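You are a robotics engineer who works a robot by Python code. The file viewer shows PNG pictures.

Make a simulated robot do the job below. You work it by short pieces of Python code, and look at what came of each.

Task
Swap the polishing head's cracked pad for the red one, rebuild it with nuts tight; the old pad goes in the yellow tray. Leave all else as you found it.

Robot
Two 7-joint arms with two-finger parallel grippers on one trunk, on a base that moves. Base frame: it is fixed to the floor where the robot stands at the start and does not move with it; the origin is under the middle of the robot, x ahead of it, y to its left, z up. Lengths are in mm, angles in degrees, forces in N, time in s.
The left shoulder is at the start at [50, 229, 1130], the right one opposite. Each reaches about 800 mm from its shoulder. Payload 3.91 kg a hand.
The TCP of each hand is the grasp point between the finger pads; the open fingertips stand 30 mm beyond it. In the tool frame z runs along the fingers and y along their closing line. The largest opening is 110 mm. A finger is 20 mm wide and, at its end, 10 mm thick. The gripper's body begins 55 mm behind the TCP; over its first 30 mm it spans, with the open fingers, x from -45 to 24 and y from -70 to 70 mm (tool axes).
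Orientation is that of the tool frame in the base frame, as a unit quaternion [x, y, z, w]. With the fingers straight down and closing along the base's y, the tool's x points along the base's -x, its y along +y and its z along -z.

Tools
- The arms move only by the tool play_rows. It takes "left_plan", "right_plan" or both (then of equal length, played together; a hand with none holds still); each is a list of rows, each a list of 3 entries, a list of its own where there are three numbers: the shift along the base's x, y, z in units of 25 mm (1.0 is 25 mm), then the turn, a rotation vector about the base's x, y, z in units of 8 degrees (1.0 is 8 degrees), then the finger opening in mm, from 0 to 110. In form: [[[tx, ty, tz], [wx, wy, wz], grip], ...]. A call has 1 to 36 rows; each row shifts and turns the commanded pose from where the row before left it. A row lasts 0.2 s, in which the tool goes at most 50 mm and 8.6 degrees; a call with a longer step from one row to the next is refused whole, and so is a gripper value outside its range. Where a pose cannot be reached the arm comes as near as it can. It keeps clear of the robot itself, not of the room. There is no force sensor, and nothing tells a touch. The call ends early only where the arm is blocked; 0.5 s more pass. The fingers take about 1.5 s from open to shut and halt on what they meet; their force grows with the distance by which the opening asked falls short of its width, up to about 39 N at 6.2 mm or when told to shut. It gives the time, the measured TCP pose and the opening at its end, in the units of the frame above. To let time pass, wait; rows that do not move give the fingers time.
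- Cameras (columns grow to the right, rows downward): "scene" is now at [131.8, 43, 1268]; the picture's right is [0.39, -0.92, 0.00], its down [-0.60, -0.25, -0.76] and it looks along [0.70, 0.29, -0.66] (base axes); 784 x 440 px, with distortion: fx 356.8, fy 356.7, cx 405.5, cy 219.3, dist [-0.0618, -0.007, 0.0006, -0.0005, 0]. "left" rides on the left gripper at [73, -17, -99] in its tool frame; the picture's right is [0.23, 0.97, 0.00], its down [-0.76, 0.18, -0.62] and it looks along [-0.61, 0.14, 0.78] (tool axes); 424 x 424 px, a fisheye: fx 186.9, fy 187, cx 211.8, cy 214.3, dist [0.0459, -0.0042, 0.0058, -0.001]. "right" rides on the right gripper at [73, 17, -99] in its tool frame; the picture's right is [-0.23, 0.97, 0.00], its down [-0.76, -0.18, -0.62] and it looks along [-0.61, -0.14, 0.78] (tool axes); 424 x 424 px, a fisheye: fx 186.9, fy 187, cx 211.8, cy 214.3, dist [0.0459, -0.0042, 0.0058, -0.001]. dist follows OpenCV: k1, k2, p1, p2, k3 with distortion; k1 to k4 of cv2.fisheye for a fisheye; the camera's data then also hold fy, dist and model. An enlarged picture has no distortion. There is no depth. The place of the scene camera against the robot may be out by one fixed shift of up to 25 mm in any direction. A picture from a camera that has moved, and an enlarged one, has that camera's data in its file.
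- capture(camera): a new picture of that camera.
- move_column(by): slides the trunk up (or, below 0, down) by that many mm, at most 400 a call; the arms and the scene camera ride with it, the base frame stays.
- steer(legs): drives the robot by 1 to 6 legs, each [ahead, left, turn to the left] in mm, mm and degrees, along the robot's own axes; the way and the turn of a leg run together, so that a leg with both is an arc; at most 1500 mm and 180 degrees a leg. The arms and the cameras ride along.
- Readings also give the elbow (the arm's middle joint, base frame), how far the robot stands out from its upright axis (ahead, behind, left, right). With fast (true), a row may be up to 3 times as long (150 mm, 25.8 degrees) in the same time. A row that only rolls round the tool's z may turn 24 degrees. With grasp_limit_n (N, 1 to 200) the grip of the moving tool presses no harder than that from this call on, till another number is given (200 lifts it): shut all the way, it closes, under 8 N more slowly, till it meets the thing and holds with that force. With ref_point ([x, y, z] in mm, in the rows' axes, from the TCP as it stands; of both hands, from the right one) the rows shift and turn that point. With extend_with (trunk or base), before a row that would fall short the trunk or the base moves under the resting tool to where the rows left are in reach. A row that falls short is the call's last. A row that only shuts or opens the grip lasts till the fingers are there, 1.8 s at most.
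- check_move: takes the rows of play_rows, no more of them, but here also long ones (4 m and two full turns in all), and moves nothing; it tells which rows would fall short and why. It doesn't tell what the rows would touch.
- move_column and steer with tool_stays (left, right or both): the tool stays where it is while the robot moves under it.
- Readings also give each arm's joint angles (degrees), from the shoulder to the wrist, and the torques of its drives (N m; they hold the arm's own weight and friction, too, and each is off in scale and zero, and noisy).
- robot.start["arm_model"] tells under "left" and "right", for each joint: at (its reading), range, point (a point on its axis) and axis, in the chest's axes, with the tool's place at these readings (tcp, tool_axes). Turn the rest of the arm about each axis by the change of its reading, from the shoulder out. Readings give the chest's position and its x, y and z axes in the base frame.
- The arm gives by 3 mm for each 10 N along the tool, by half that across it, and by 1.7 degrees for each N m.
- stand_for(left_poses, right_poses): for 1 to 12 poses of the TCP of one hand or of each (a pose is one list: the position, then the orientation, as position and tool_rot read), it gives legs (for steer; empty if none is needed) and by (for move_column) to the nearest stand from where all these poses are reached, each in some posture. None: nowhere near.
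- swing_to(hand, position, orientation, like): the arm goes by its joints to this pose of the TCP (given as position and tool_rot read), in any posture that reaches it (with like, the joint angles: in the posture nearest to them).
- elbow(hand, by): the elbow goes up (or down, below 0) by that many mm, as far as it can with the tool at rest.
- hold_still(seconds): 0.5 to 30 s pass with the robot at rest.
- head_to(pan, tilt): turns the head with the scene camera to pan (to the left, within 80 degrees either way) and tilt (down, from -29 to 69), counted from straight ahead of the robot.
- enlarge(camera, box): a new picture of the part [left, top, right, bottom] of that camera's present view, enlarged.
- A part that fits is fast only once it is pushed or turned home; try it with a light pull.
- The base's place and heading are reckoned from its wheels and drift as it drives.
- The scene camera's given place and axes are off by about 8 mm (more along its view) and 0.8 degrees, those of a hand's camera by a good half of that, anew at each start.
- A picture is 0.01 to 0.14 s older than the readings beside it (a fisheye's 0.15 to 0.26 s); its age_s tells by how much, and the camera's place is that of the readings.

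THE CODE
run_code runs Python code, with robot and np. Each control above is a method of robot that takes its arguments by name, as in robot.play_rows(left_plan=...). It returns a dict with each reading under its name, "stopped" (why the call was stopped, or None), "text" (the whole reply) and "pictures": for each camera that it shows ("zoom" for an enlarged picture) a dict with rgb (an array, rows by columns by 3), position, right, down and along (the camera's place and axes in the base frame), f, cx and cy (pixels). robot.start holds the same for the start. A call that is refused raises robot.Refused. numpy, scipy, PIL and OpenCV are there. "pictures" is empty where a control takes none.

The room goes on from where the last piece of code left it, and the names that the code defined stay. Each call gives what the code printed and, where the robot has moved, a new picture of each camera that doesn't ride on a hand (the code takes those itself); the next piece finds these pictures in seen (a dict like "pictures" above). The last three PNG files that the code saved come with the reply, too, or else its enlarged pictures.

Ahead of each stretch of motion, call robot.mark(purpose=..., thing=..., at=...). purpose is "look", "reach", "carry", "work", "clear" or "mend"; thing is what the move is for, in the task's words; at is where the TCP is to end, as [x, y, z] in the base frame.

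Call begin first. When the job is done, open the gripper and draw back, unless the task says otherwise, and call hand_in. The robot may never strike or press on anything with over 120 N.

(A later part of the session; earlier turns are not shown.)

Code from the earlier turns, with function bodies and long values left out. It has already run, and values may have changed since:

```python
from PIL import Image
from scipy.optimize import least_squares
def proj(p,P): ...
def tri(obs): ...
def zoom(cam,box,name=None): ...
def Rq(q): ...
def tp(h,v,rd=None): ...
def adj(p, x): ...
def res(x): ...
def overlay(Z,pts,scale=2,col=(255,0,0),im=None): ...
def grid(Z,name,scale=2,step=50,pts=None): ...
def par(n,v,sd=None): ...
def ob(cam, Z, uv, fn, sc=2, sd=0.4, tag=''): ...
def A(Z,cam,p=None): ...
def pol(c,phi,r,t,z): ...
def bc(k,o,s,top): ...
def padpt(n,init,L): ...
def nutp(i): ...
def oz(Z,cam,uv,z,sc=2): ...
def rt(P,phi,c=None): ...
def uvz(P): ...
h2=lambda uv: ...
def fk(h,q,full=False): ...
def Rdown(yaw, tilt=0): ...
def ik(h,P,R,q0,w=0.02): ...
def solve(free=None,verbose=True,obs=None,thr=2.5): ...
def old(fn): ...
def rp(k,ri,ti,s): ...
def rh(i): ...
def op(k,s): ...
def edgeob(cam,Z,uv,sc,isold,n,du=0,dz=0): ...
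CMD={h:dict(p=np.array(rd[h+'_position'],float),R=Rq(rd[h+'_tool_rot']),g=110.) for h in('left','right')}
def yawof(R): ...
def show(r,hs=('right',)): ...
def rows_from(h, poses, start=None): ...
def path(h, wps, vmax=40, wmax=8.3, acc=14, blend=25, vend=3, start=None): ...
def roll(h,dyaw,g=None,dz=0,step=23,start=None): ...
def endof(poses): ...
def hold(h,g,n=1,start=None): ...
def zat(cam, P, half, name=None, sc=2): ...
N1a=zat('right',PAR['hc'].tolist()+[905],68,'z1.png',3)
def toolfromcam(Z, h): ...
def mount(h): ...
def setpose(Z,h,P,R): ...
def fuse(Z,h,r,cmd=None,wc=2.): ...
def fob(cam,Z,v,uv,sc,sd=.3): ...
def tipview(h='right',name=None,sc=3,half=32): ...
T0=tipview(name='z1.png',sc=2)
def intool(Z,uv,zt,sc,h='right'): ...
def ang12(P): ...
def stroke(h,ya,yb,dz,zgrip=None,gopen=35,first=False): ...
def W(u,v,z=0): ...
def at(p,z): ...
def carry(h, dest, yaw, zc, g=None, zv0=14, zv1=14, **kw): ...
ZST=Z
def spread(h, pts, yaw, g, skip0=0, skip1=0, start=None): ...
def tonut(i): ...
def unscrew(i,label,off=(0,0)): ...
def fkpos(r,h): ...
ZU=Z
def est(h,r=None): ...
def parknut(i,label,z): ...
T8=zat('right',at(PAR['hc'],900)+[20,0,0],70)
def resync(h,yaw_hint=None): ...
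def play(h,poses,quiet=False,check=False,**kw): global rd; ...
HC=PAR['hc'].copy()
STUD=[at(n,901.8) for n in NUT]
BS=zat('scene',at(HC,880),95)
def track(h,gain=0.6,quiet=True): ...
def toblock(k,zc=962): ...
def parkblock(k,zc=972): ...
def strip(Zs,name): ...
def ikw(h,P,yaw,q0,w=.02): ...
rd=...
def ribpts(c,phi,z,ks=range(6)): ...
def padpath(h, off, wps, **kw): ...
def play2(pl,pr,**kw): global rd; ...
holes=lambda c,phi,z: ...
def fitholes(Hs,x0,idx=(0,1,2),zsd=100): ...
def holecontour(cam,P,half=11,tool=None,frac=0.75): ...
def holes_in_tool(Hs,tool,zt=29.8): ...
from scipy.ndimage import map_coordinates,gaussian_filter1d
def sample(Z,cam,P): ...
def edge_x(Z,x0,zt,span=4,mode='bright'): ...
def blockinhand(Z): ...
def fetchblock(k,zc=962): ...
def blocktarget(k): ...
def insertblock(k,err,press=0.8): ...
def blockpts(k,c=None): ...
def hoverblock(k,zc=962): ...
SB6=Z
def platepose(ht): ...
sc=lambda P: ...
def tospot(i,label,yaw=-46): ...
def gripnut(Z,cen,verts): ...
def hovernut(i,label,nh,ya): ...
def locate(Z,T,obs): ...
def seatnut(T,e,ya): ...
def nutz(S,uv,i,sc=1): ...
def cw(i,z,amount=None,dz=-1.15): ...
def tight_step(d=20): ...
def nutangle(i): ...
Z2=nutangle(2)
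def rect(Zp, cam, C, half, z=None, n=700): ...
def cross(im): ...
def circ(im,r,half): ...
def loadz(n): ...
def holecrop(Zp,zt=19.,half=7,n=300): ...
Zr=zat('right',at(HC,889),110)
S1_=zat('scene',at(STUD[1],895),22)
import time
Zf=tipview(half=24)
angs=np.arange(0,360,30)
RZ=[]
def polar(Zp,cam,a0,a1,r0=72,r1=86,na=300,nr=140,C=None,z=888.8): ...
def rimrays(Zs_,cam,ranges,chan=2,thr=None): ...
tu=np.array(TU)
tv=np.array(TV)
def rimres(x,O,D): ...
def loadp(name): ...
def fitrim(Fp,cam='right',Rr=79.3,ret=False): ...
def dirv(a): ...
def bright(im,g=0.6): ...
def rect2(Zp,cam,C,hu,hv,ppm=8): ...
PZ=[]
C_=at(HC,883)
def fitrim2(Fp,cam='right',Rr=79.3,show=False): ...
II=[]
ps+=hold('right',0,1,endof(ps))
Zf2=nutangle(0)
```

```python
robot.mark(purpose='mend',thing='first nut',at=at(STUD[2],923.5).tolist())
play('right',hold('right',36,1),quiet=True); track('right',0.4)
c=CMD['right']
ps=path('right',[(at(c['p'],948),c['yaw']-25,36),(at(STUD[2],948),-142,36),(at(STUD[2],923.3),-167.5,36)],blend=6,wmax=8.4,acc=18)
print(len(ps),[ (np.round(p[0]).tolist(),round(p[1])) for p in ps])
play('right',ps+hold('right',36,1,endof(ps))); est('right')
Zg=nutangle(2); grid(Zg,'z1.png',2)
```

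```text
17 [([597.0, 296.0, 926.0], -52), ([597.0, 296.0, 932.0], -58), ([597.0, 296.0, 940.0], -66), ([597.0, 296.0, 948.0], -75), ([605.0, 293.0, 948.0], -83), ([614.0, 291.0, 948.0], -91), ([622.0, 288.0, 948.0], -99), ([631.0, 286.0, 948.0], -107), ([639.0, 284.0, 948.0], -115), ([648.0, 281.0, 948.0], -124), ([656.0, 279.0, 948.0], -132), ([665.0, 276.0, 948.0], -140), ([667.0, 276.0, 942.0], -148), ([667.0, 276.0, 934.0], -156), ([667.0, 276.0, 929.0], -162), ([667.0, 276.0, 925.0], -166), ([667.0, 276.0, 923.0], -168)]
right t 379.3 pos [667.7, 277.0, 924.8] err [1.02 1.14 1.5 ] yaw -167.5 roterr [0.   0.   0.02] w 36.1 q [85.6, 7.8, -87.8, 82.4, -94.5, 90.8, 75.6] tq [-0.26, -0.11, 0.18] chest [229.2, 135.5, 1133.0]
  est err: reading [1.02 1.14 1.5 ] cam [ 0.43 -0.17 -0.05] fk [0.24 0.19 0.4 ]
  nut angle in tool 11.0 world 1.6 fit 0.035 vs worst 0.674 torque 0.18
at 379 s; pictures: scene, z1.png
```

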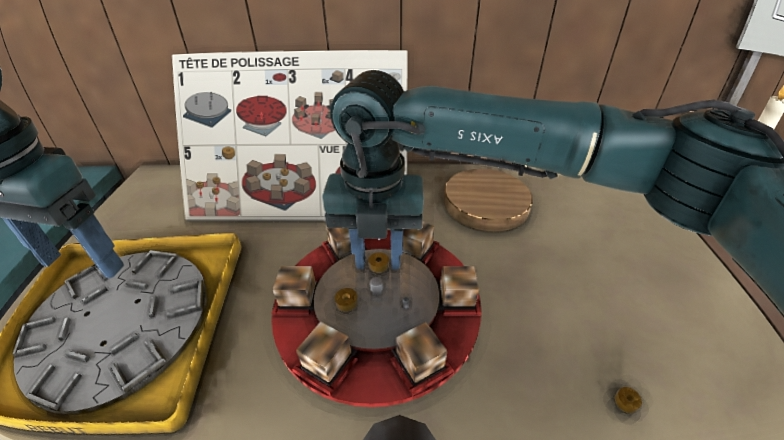

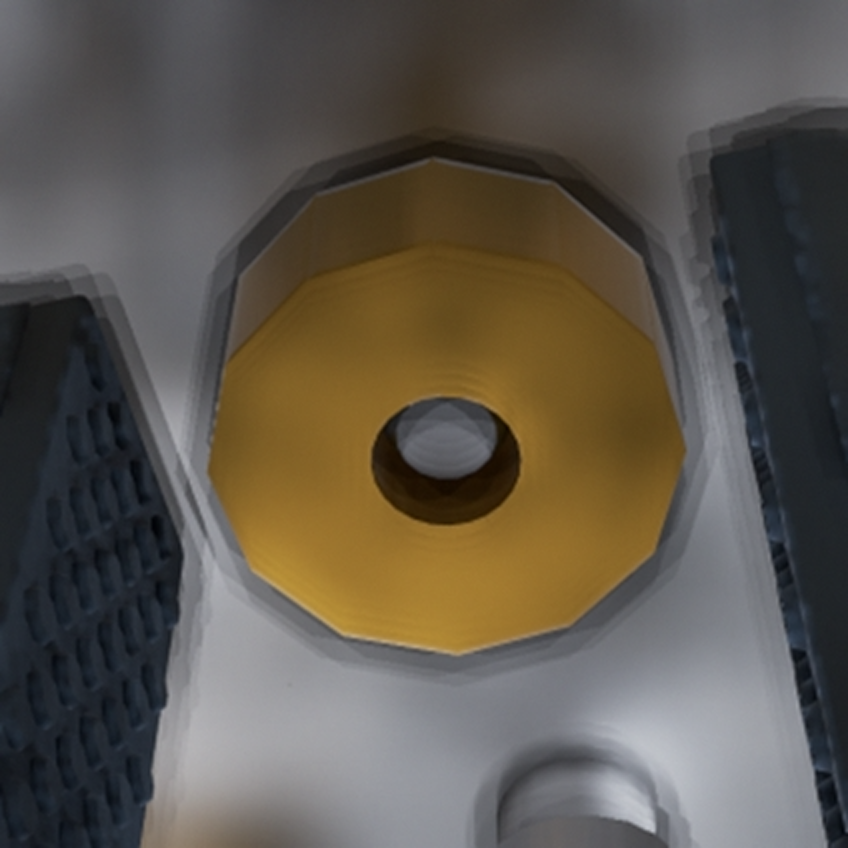

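```python
ps=hold('right',0,1)
ps+=roll('right',20,g=0,step=10,dz=0.05,start=endof(ps)); ps+=roll('right',195,g=0,dz=0.68,start=endof(ps)); ps+=hold('right',0,1,endof(ps))
play('right',ps); Zg2=nutangle(2)
Image.fromarray(np.hstack([holecrop(z) for z in (Zg,Zg2)])).save('z1.png')
def platecheck(name='z2.png'):
    Zq=zat('right',at(HC,889),70); r=fitrim2(Zq); print('plate fit (TU,TV,z,tiltU,tiltV)',np.round(r[0],2),r[1],round(r[2],3),np.round(r[3],2))
    Sq=zat('scene',at(STUD[1],895),22)
    Image.fromarray(np.hstack([cross(bright(rect(z_,'scene',at(STUD[1],888.8)+4*tu,12.5,n=400),.8)) for z_ in (ZST,S1_,Sq)])).save(name); return Zq,Sq
Zq,Sq=platecheck()
```

```text
right t 382.3 pos [665.1, 274.7, 924.7] err [-1.58 -1.16  0.67] yaw 47.5 roterr [-0.14  0.31  0.4 ] w 24.9 q [87.9, 7.9, -90.8, 82.5, -91.5, 88.8, -139.5] tq [-1.01, -0.8, 0.19] chest [229.0, 135.1, 1133.0]
  nut angle in tool 24.0 world 23.8 fit 0.236 vs worst 0.864 torque 0.19
plate fit (TU,TV,z,tiltU,tiltV) [-0.27 -8.14 -0.29 -0.45 -0.46] 28 0.122 [ 2.48  6.95  1.42  5.09 10.3 ]
at 382 s; pictures: scene, z1.png, z2.png
```

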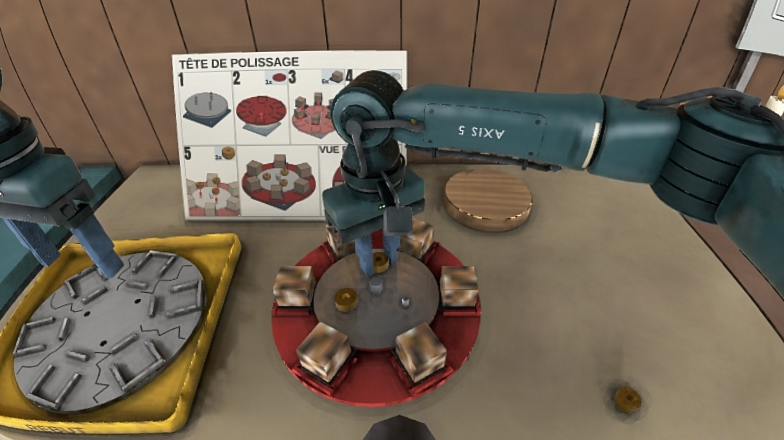

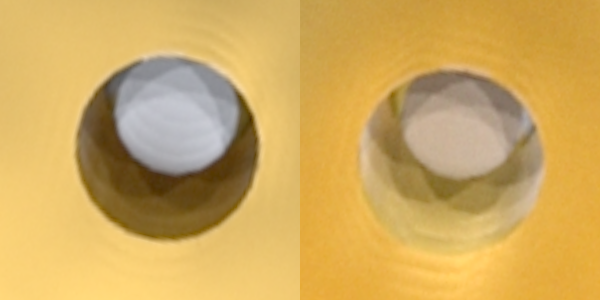

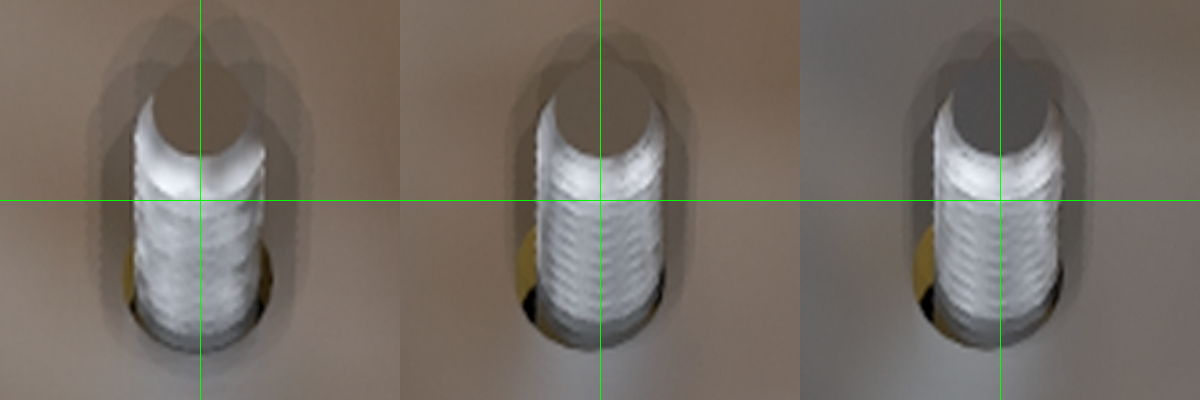

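```python
KN=at(HC,923.5)-0.3*tu+0.6*tv
robot.mark(purpose='mend',thing='clamp plate',at=KN.tolist())
play('right',hold('right',36,1),quiet=True); track('right',0.4)
c=CMD['right']
ps=path('right',[(at(c['p'],948),c['yaw']-20,36),(at(KN,948),-16,30),(KN,-16,30)],blend=6,wmax=8.4,acc=18)
play('right',ps+hold('right',30,1,endof(ps))); est('right')
Zk=tipview(name='z1.png',sc=2,half=45)
Zq,Sq=platecheck()
```

```text
right t 385.5 pos [626.2, 266.0, 923.5] err [ 0.57 -0.24  0.  ] yaw -16.0 roterr [0.13 0.1  0.37] w 30.0 q [87.7, 9.9, -90.8, 92.9, -92.3, 88.8, -67.7] tq [-0.2, -0.13, 0.15] chest [229.2, 135.6, 1133.0]
  est err: reading [ 0.57 -0.24  0.  ] cam [-0.63  1.11 -1.15] fk [-1.3  -0.52  0.38]
plate fit (TU,TV,z,tiltU,tiltV) [-1.56  1.97 -4.27 -0.78 -0.2 ] 71 0.07 [0.14 0.11 0.08 0.39 0.28]
at 386 s; pictures: scene, z1.png, z2.png
```

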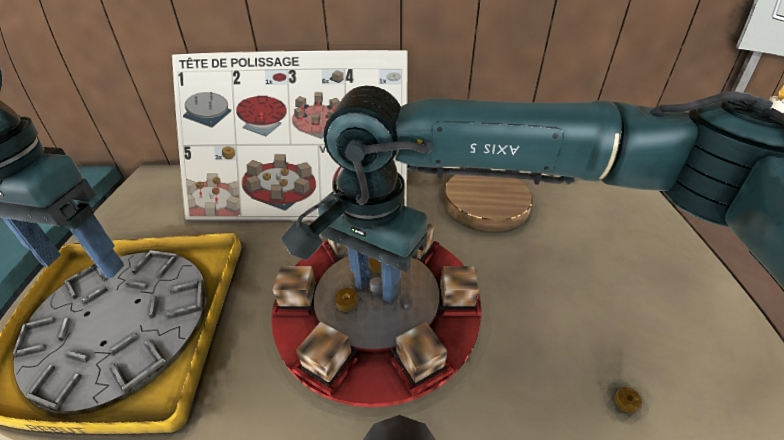

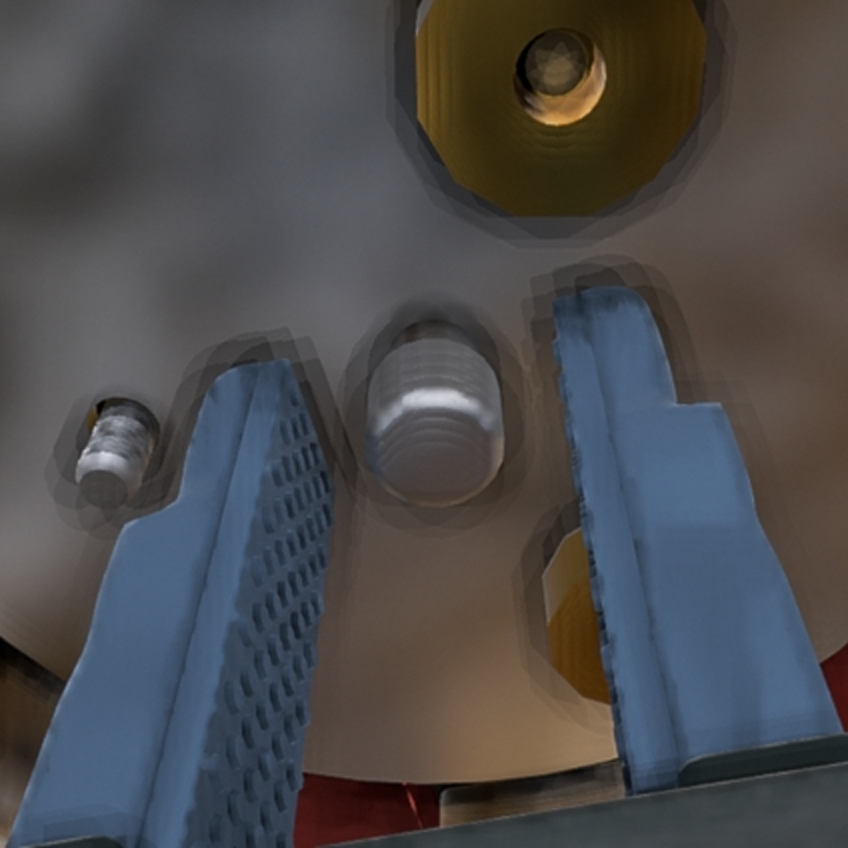

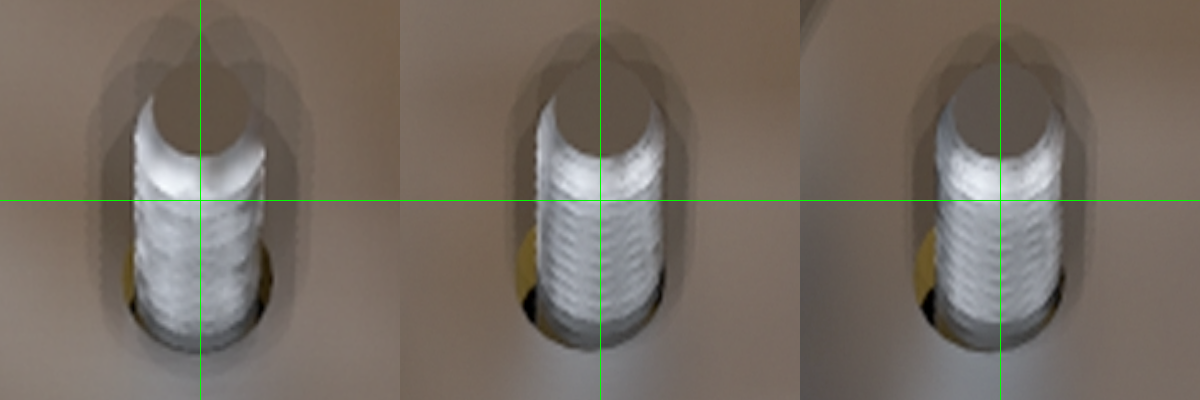

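```python
k=intool(Zk,[(436,456)],923.3-909.4,2)[0]; print('knob in tool',k)
c=CMD['right']; P0_=c['p']+c['R']@np.r_[0,k[1],0]
dv=(0.6*tu-0.8*tv)
ps=[(P0_,-16,30)] if abs(k[1])>0.4 else []
ps+=[(P0_,-16,0)]
for f_,dz in ((0.7,-0.7),(1.4,-1.4),(2.1,-2.1),(2.6,-2.8)): ps.append((P0_+f_*dv+[0,0,dz],-16,0))
play('right',ps+[ps[-1]]); est('right')
Zq,Sq=platecheck(); Zk2=tipview(name='z1.png',sc=2,half=45)
```

```text
knob in tool [ 1.88  0.38 13.9 ]
right t 387.3 pos [625.9, 265.7, 923.0] err [-1.85  0.74  2.3 ] yaw -16.0 roterr [0.24 0.08 0.49] w 14.9 q [87.6, 10.0, -90.9, 92.7, -92.4, 88.6, -68.1] tq [-0.61, 0.07, 0.21] chest [228.8, 135.6, 1133.0]
  est err: reading [-1.85  0.74  2.3 ] cam [-1.41  0.98  1.91] fk [-2.18  0.56  2.09]
plate fit (TU,TV,z,tiltU,tiltV) [ 0.03  0.5  -0.88 -0.06 -0.15] 76 0.069 [0.13 0.1  0.09 0.39 0.28]
at 387 s; pictures: scene, z2.png, z1.png
```

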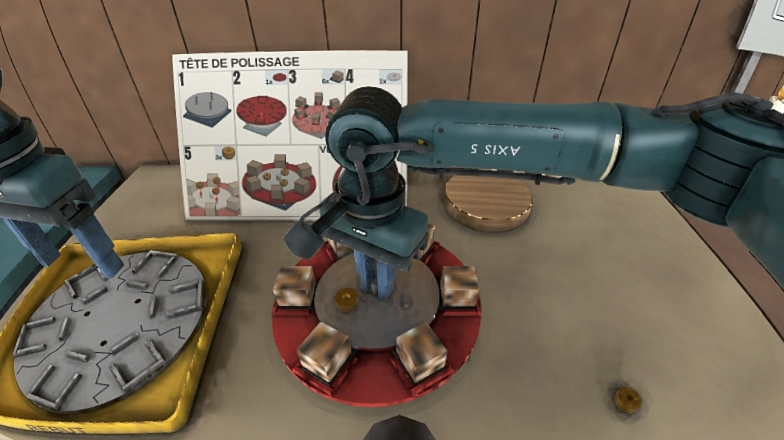

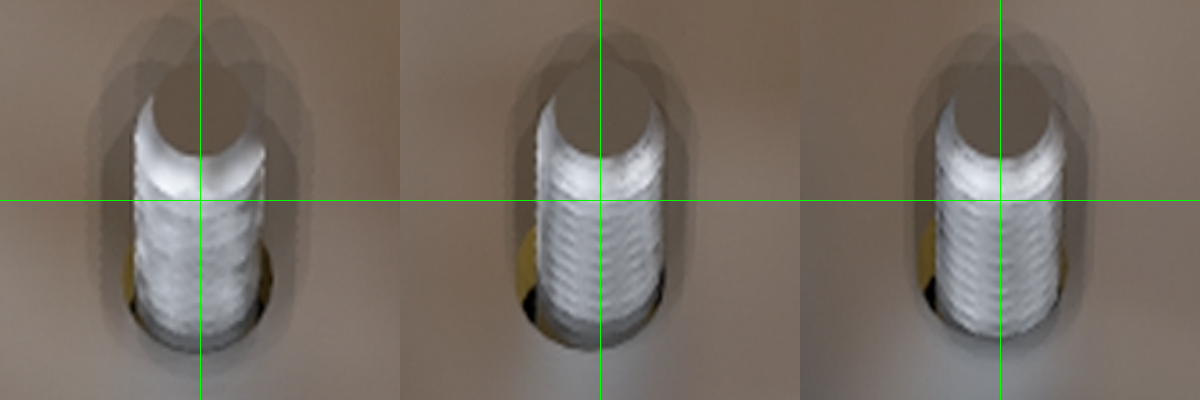

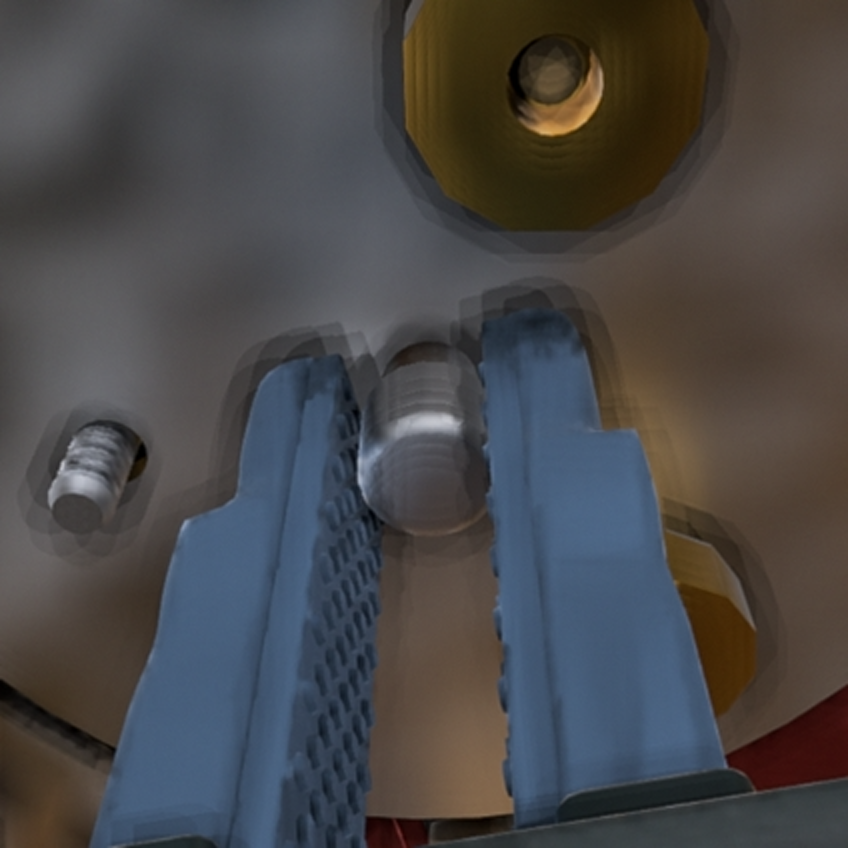

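```python
def rimset(R0,z,half,step=30):
    out=[]
    for a in np.arange(0,360,step):
        try:
            Zq=zat('right',at(HC,z)+R0*dirv(a),half); fuse(Zq,'right',rd,None); out.append((a,Zq))
        except Exception as ex: pass
    return out
def edgefit(zs,R0,z,Rr,red=False,w=3.5,gmin=1.0):
    O=[];D=[];TH=[]; tiles=[]
    for a,Zq in zs:
        im,G=polar(Zq,'right',a-15,a+15,r0=R0-w,r1=R0+w,na=31,nr=141,C=at(HC,z)); im=im.astype(float)
        s_=255*(im[...,0]-im[...,1])/(im.sum(-1)+10) if red else im[...,1]+im[...,2]
        g=gaussian_filter1d(s_,2.5,axis=0,order=1); Fa=A(Zq,'right'); o=Fa['position']; Pc,Rc=Zq['tool']
        for k in range(30):
            j=int(np.argmax(g[4:-4,k]))+4; y0,y1,y2=g[j-1:j+2,k]
            if y1<gmin: continue
            p=G[j,k]+(G[j+1,k]-G[j,k])*np.clip(0.5*(y0-y2)/min(y0-2*y1+y2,-1e-9),-1,1)
            uv=proj(Fa,p)[0]
            if uv.min()<5 or uv.max()>418: continue
            dt=(p-o)@Rc; ot=(o-Pc)@Rc; hid=False
            for zt in np.arange(-60,31,3.):
                q=ot+dt*((zt-ot[2])/dt[2]); hid|=(abs(q[0])<15 and 5<abs(q[1])<36) if zt>-52 else (q[0]<28 and abs(q[1])<75)
            if hid: continue
            if red and not (s_[max(j-12,0),k]<20 and s_[min(j+12,140),k]>35): continue
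            O.append(o); D.append(p-o); TH.append(a-15+k)
    O,D,TH=map(np.array,(O,D,TH)); ok=np.ones(len(O),bool); x=np.array([0,0,z-888.8,0,0.])
    for thr in (1.0,0.5,0.3,0.22):
        s=least_squares(lambda x:rimres(np.r_[x,Rr],O[ok],D[ok]),x,loss='cauchy',f_scale=.1); x=s.x
        ok=np.abs(rimres(np.r_[x,Rr],O,D))<thr
    cov=np.linalg.inv(s.jac.T@s.jac)*0.07**2*4
    return x,int(ok.sum()),round(float(np.std(rimres(np.r_[x,Rr],O[ok],D[ok]))),3),np.sqrt(np.diag(cov))
def both(zp,zd):
    a=edgefit(zp,79.3,888.8,79.3); b=edgefit(zd,132.6,876,132.6,red=True,gmin=0.6)
    print(' plate',*a); print(' pad  ',*b); print(' plate - pad',a[0]-b[0])
print('before'); both(list(zip(angs,RZ)),[(a,z_) for a,z_ in zip(angs,PZ) if z_ is not None])
RZ2=rimset(79,888.8,27); PZ2=rimset(131,876,42)
print('now'); both(RZ2,PZ2)
```

```text
before
 plate [-0.84 -0.1  -0.45 -1.46  0.05] 272 0.057 [0.06 0.08 0.04 0.11 0.14]
 pad   [ -0.44   0.3  -13.     0.16  -0.24] 74 0.09 [0.42 0.61 0.08 0.33 0.43]
 plate - pad [-0.4  -0.41 12.55 -1.62  0.29]
now
 plate [-0.16  0.43 -0.73  0.18 -0.1 ] 241 0.053 [0.04 0.03 0.03 0.1  0.09]
 pad   [ -1.45   0.85 -12.55   0.12  -0.02] 105 0.088 [0.28 0.12 0.05 0.27 0.11]
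 plate - pad [ 1.29 -0.43 11.82  0.06 -0.08]
at 387 s; pictures: 919_zoom.png, 921_zoom.png, 923_zoom.png
```

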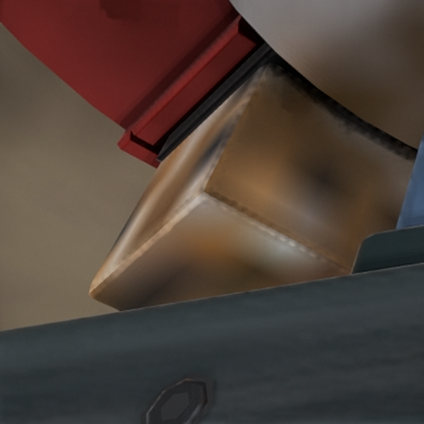

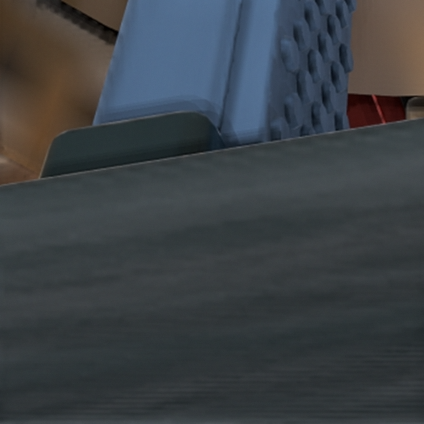

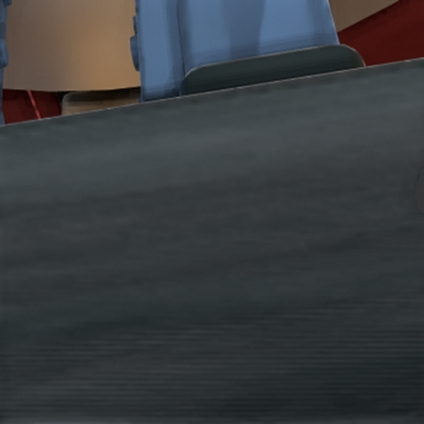

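```python
Zq=zat('right',at(STUD[1],895),15); fuse(Zq,'right',rd,None)
Sq=zat('scene',at(STUD[1],895),22)
print(np.round(A(Zq,'right')['position'],1),np.round(A(Sq,'scene')['position'],1))
Image.fromarray(np.hstack([cross(bright(rect(Zq,'right',at(STUD[1],888.8),15,n=750),.8)),cross(bright(rect(Sq,'scene',at(STUD[1],888.8),15,n=750),.8))])).save('z1.png')
for nm,cam,Zp in (('right','right',Zq),('scene','scene',Sq)):
    o=A(Zp,cam)['position']; d=at(STUD[1],888.8)-o; print(nm,'parallax per mm',d@tu/-d[2],d@tv/-d[2],'height',-d[2])
```

```text
[ 564.1  300.6 1018.1] [ 354.   166.1 1253.8]
right parallax per mm 0.23771186451183166 -0.6581373953014533 height 129.2821042751043
scene parallax per mm 0.731984559803209 -0.014876338815161892 height 365.00133460439474
at 387 s; pictures: z1.png
```

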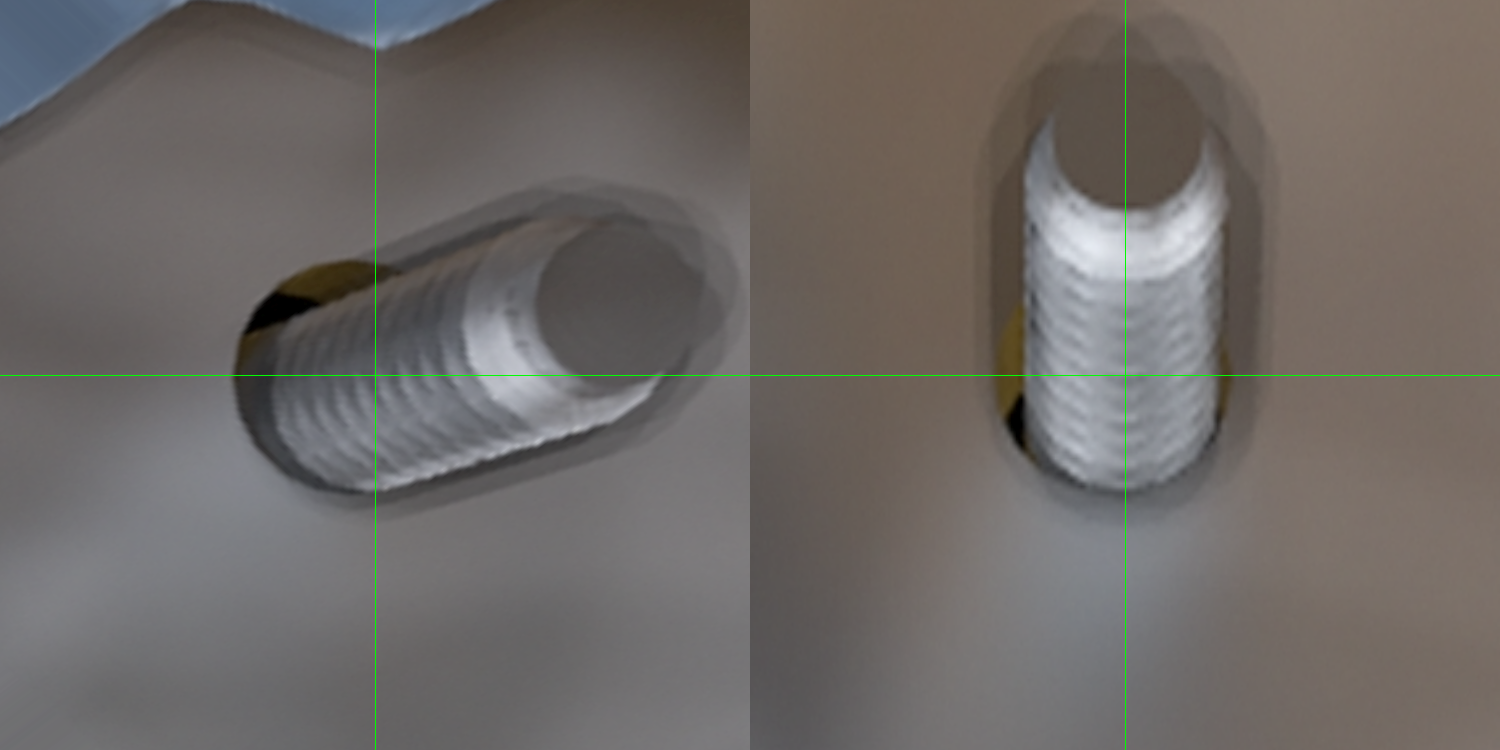

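```python
c=CMD['right']; p0=c['p'].copy(); dp=-3.4*tu+0.9*tv
ps=[(p0+dp*f_,-16,0) for f_ in (0.4,0.75,1.0)]
play('right',ps+[ps[-1]],quiet=True)
robot.mark(purpose='clear',thing='clamp plate',at=CMD['right']['p'].tolist())
play('right',hold('right',34,1)); est('right')
time.sleep(0.3)
Zq=zat('right',at(STUD[1],895),15); fuse(Zq,'right',rd,None)
Sq=zat('scene',at(STUD[1],895),22)
RZ2=rimset(79,888.8,27); PZ2=rimset(131,876,42); both(RZ2,PZ2)
Image.fromarray(np.hstack([cross(bright(rect(Zq,'right',at(STUD[1],888.8),15,n=750),.8)),cross(bright(rect(Sq,'scene',at(STUD[1],888.8),15,n=750),.8))])).save('z1.png')
```

```text
right t 389.0 pos [623.3, 264.5, 922.7] err [-0.93 -0.52  2.  ] yaw -16.0 roterr [ 0.11 -0.02  0.37] w 34.2 q [87.5, 10.1, -91.0, 93.3, -92.6, 88.6, -67.4] tq [-0.08, -0.15, 0.24] chest [229.2, 135.5, 1133.0]
  est err: reading [-0.93 -0.52  2.  ] cam [-0.84  0.3   1.09] fk [-0.64 -0.59  0.84]
 plate [-1.86  0.17  0.02  0.15 -0.16] 239 0.053 [0.03 0.04 0.03 0.1  0.09]
 pad   [ -1.61   0.91 -11.83   0.02  -0.19] 105 0.088 [0.26 0.12 0.04 0.26 0.11]
 plate - pad [-0.24 -0.74 11.85  0.13  0.04]
at 389 s; pictures: scene, z1.png
```

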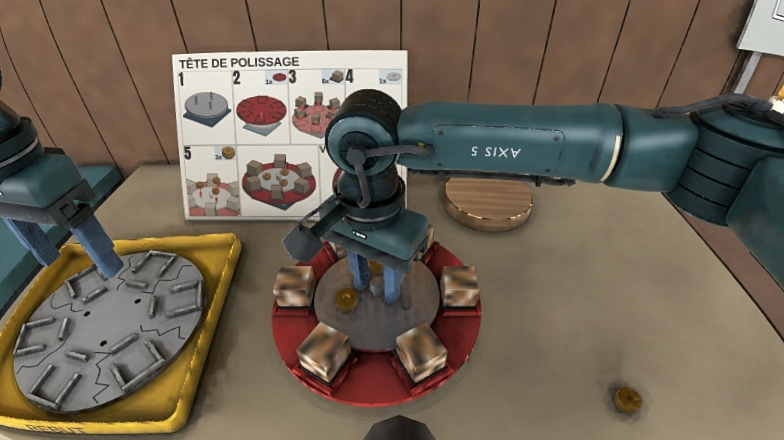

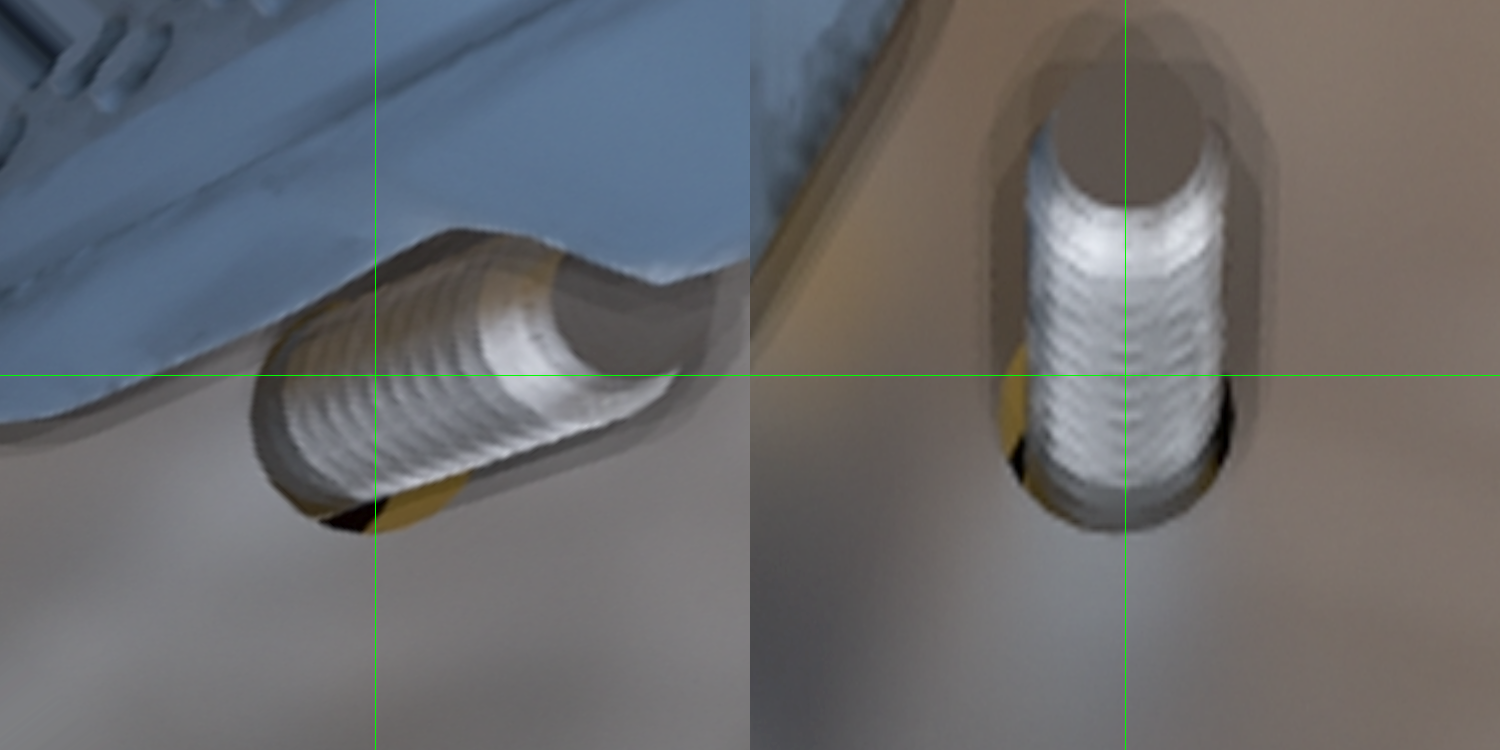

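```python
track('right',0.9); c=CMD['right']
robot.mark(purpose='reach',thing='first nut',at=at(STUD[2],924).tolist())
ps=path('right',[(at(c['p'],948),-16,34),(at(STUD[2],948),20,36),(at(STUD[2],924),38.8,36)],blend=6,wmax=8.4,acc=18)
play('right',ps+hold('right',36,1,endof(ps))); est('right')
Zg=nutangle(2); 
print('nut in tool',(lambda Z_:Z_)(None)); grid(Zg,'z1.png',2)
```

```text
right t 391.5 pos [667.7, 275.8, 923.5] err [ 1.02 -0.06 -0.5 ] yaw 38.8 roterr [0.   0.   0.25] w 36.1 q [87.7, 7.8, -90.7, 82.4, -92.0, 88.5, -130.8] tq [-0.22, -0.18, 0.26] chest [229.2, 135.5, 1133.0]
  est err: reading [ 1.02 -0.06 -0.5 ] cam [ 0.43  0.9  -0.87] fk [-0.27  0.27 -1.23]
  nut angle in tool 15.0 world 24.1 fit 0.035 vs worst 0.717 torque 0.26
nut in tool None
at 392 s; pictures: scene, z1.png
```

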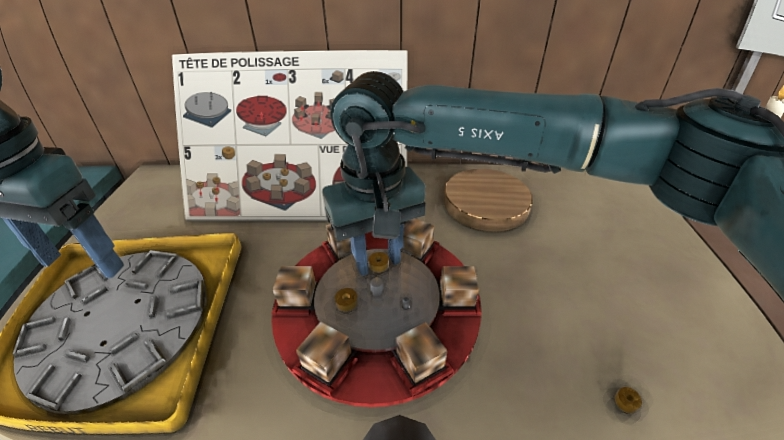

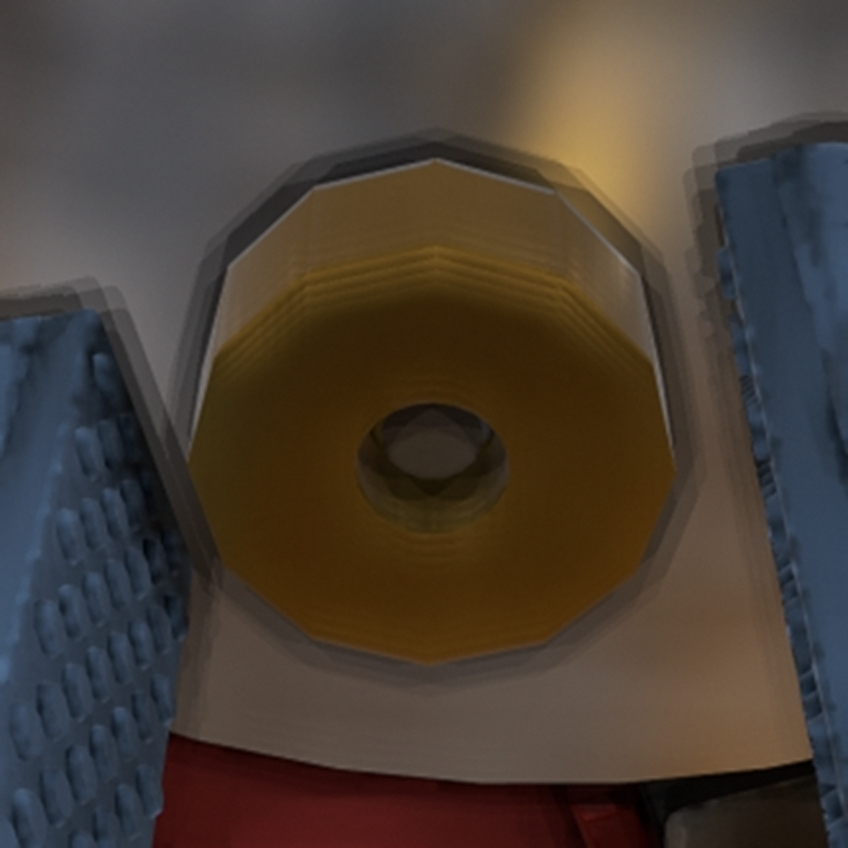

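```python
def nutangle(i,quiet=False):
    Z=tipview(half=24); P,R=Z['tool']; zt=P[2]-904.9
    angs_=np.radians(np.arange(128,233,1.5)); rs=np.arange(10.5,17.5,.05)
    G=np.stack([rs[None]*np.cos(angs_)[:,None],rs[None]*np.sin(angs_)[:,None],np.full((len(angs_),len(rs)),zt)],-1)
    S_=sample(Z,'right',P+G@R.T); f=(S_[...,0]-S_[...,2])/(S_.sum(-1)+10)
    g=-gaussian_filter1d(f,3,axis=1,order=1); r=rs[np.argmax(g,1)]
    ok=g.max(1)>0.3*np.median(g.max(1)); X=np.c_[r*np.cos(angs_),r*np.sin(angs_)][ok]
    def res(x,a0):
        d=X-x[:2]; a=(np.arctan2(d[:,1],d[:,0])-a0)%(np.pi/6)-np.pi/12
        return np.hypot(*d.T)*np.cos(a)-13.52
    out=[(least_squares(res,[0,0],args=(np.radians(a),),loss='soft_l1',f_scale=.05).cost,a) for a in np.arange(0,30,1.)]
    a=min(out)[1]; w=(yawof(R)+180-a)%30; Z['w']=w; Z['a']=a
    print('  nut angle in tool',a,'world %.1f'%w,'fit %.3f vs worst %.3f'%(min(out)[0],max(out)[0]),'torque',rd['right_joint torques'][6]); return Z
robot.mark(purpose='work',thing='first nut',at=at(STUD[2],923.3).tolist())
ps=hold('right',0,1); ps+=roll('right',-195,g=0,dz=-0.66,start=endof(ps)); ps+=roll('right',-20,step=10,dz=-0.05,start=endof(ps)); ps+=hold('right',0,1,endof(ps))
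play('right',ps); Zh=nutangle(2)
Image.fromarray(np.hstack([holecrop(z) for z in (T0,Z2,Zg,Zh)])).save('z1.png')
```

```text
right t 394.7 pos [666.5, 275.9, 922.6] err [-0.18  0.04 -0.69] yaw -176.2 roterr [-0.    0.11  0.1 ] w 25.3 q [85.1, 7.8, -87.6, 82.5, -94.9, 91.2, 84.2] tq [-0.63, -0.29, 0.29] chest [229.0, 135.4, 1133.0]
  nut angle in tool 21.0 world 12.9 fit 0.056 vs worst 0.670 torque 0.29
at 395 s; pictures: scene, z1.png
```

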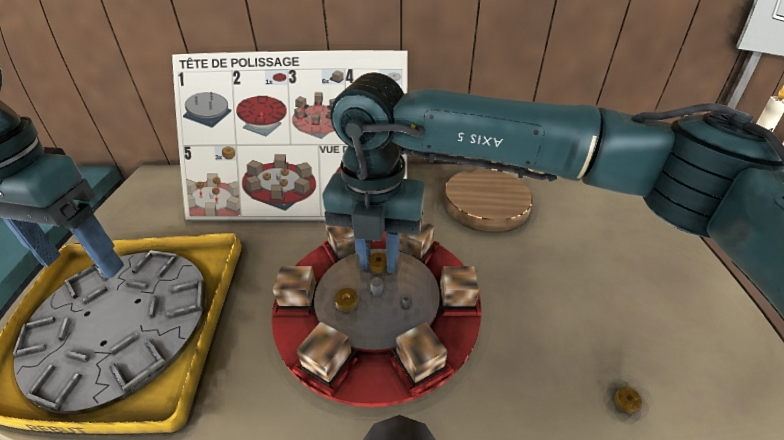

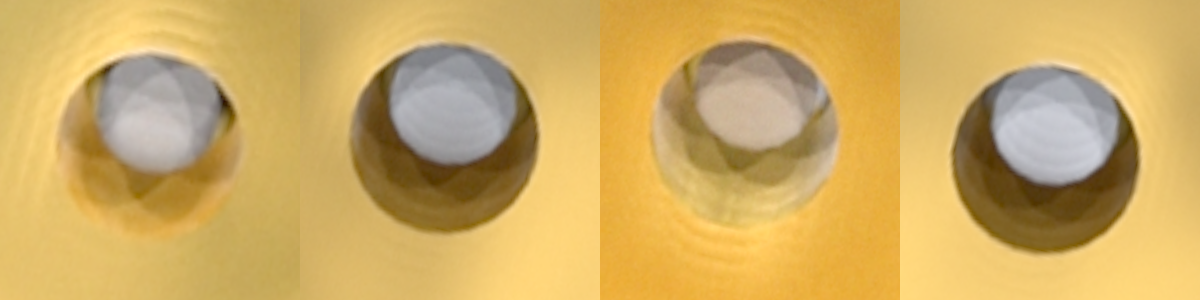

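```python
def until_stall(i,Zprev,maxn=3,d=20,ylim=-254):
    w=Zprev['w']; Zc=Zprev
    for n in range(maxn):
        if CMD['right']['yaw']-d<ylim: print('wrist limit'); break
        tight_step(d); Zc=nutangle(i); moved=(w-Zc['w']+5)%30-5; w=Zc['w']; print('   nut moved',round(moved,1))
        if moved<3: return Zc,True
    return Zc,False
Zh2,ok=until_stall(2,Zh); print(ok)
Image.fromarray(np.hstack([holecrop(z) for z in (T0,Z2,Zh,Zh2)])).save('z1.png'); grid(Zh2,'z2.png',2)
```

```text
right t 395.5 pos [666.6, 275.9, 922.5] err [-0.08  0.04 -0.74] yaw -196.2 roterr [0.02 0.11 0.33] w 25.3 q [84.7, 7.8, -87.1, 82.5, -95.3, 91.5, 104.1] tq [-0.78, -0.32, 0.38] chest [229.0, 135.4, 1133.0]
  nut angle in tool 20.0 world 24.1 fit 0.042 vs worst 0.700 torque 0.38
   nut moved 18.9
right t 396.2 pos [666.6, 276.0, 922.5] err [-0.08  0.14 -0.69] yaw -216.2 roterr [0.04 0.11 0.56] w 25.3 q [84.3, 7.8, -86.6, 82.6, -95.8, 91.9, 123.8] tq [-0.68, -0.43, 0.58] chest [229.0, 135.4, 1133.0]
  nut angle in tool 20.0 world 4.3 fit 0.038 vs worst 0.681 torque 0.58
   nut moved 19.7
right t 396.9 pos [666.6, 275.9, 922.4] err [-0.08  0.04 -0.74] yaw -236.2 roterr [-0.05  0.16  1.28] w 25.3 q [83.9, 7.8, -86.0, 82.6, -96.2, 92.3, 143.0] tq [-0.72, -0.27, 0.9] chest [229.0, 135.4, 1133.0]
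  nut angle in tool 20.0 world 15.1 fit 0.051 vs worst 0.686 torque 0.9
   nut moved 19.2
False
at 397 s; pictures: scene, z1.png, z2.png
```

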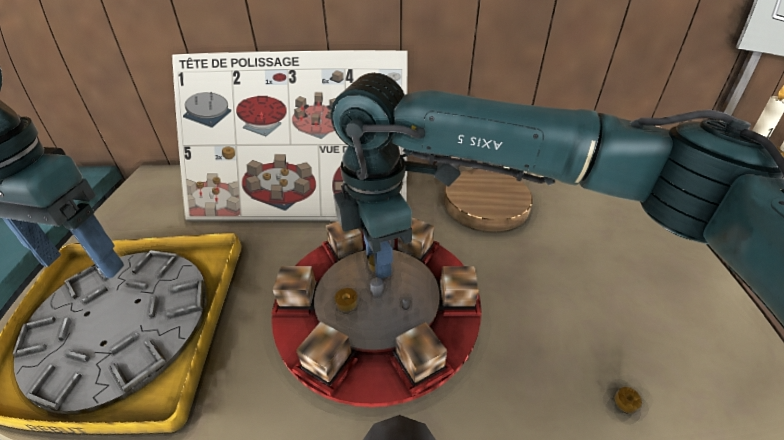

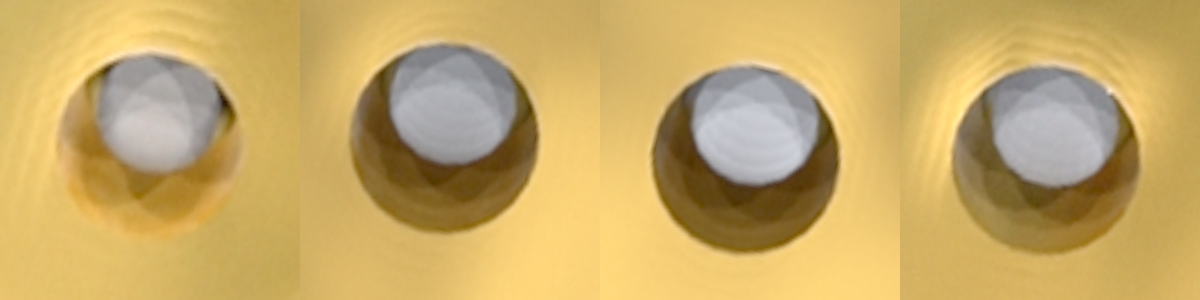

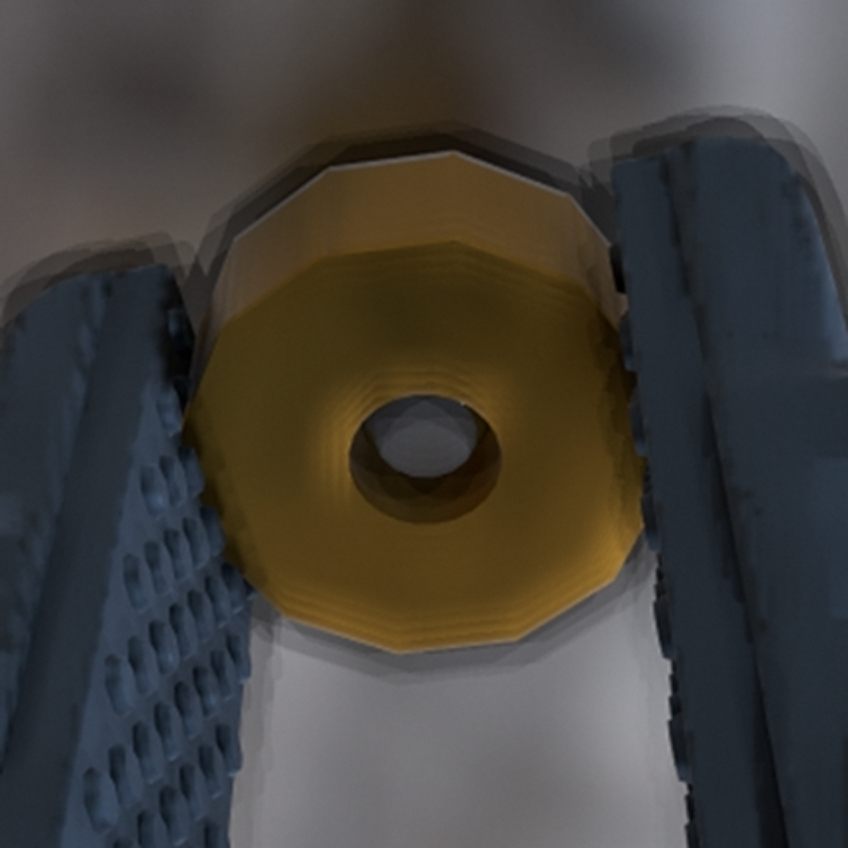

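```python
Zh3,ok=until_stall(2,Zh2,maxn=1,d=18,ylim=-255); print(ok); grid(Zh3,'z2.png',2)
```

```text
right t 397.6 pos [666.7, 275.8, 922.4] err [ 0.02 -0.06 -0.69] yaw -254.2 roterr [-0.04  0.32  1.03] w 26.6 q [83.5, 7.7, -85.5, 82.3, -96.6, 92.9, 161.1] tq [-0.78, -0.52, 0.68] chest [228.9, 135.2, 1133.0]
  nut angle in tool 14.0 world 2.8 fit 0.041 vs worst 0.695 torque 0.68
   nut moved 12.3
False
at 398 s; pictures: scene, z2.png
```

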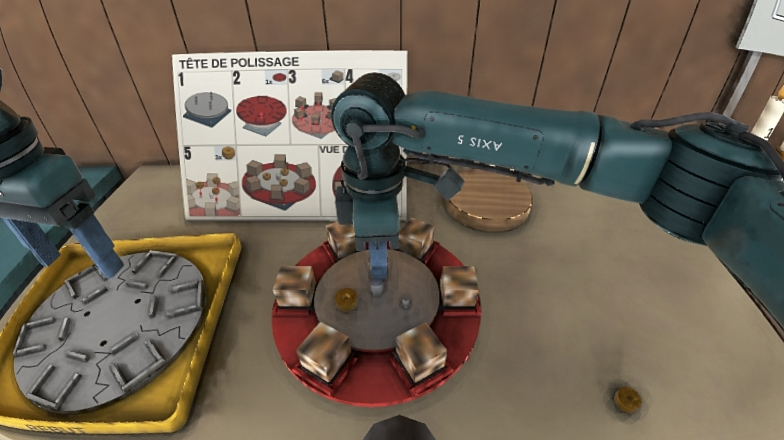

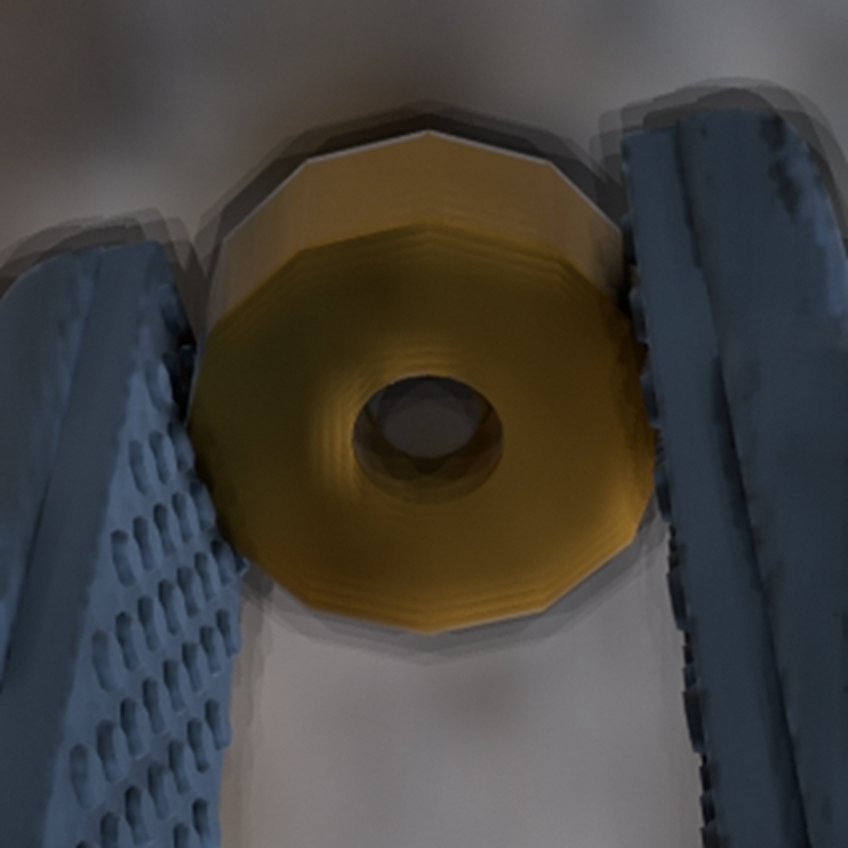

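```python
robot.mark(purpose='reach',thing='second nut',at=at(STUD[0],925).tolist())
play('right',hold('right',36,1),quiet=True); track('right',0.5); c=CMD['right']
ps=path('right',[(at(c['p'],948),c['yaw']+50,36),(at(STUD[0],948),-100,36),(at(STUD[0],925),-58.6,36)],blend=6,wmax=8.4,acc=18)
print(len(ps))
play('right',ps+hold('right',36,1,endof(ps))); est('right')
Zg=nutangle(0); grid(Zg,'z1.png',2)
```

```text
26
right t 403.6 pos [597.7, 296.1, 925.4] err [0.71 0.25 0.4 ] yaw -58.6 roterr [ 0.1  -0.06  0.19] w 35.3 q [86.3, 3.9, -89.4, 91.2, -93.8, 90.4, -20.6] tq [-0.06, -0.09, 0.19] chest [229.2, 135.5, 1133.0]
  est err: reading [0.71 0.25 0.4 ] cam [ 0.83  0.92 -0.31] fk [-0.58 -0.44 -0.89]
  nut angle in tool 14.0 world 17.5 fit 0.047 vs worst 0.697 torque 0.19
at 404 s; pictures: scene, z1.png
```

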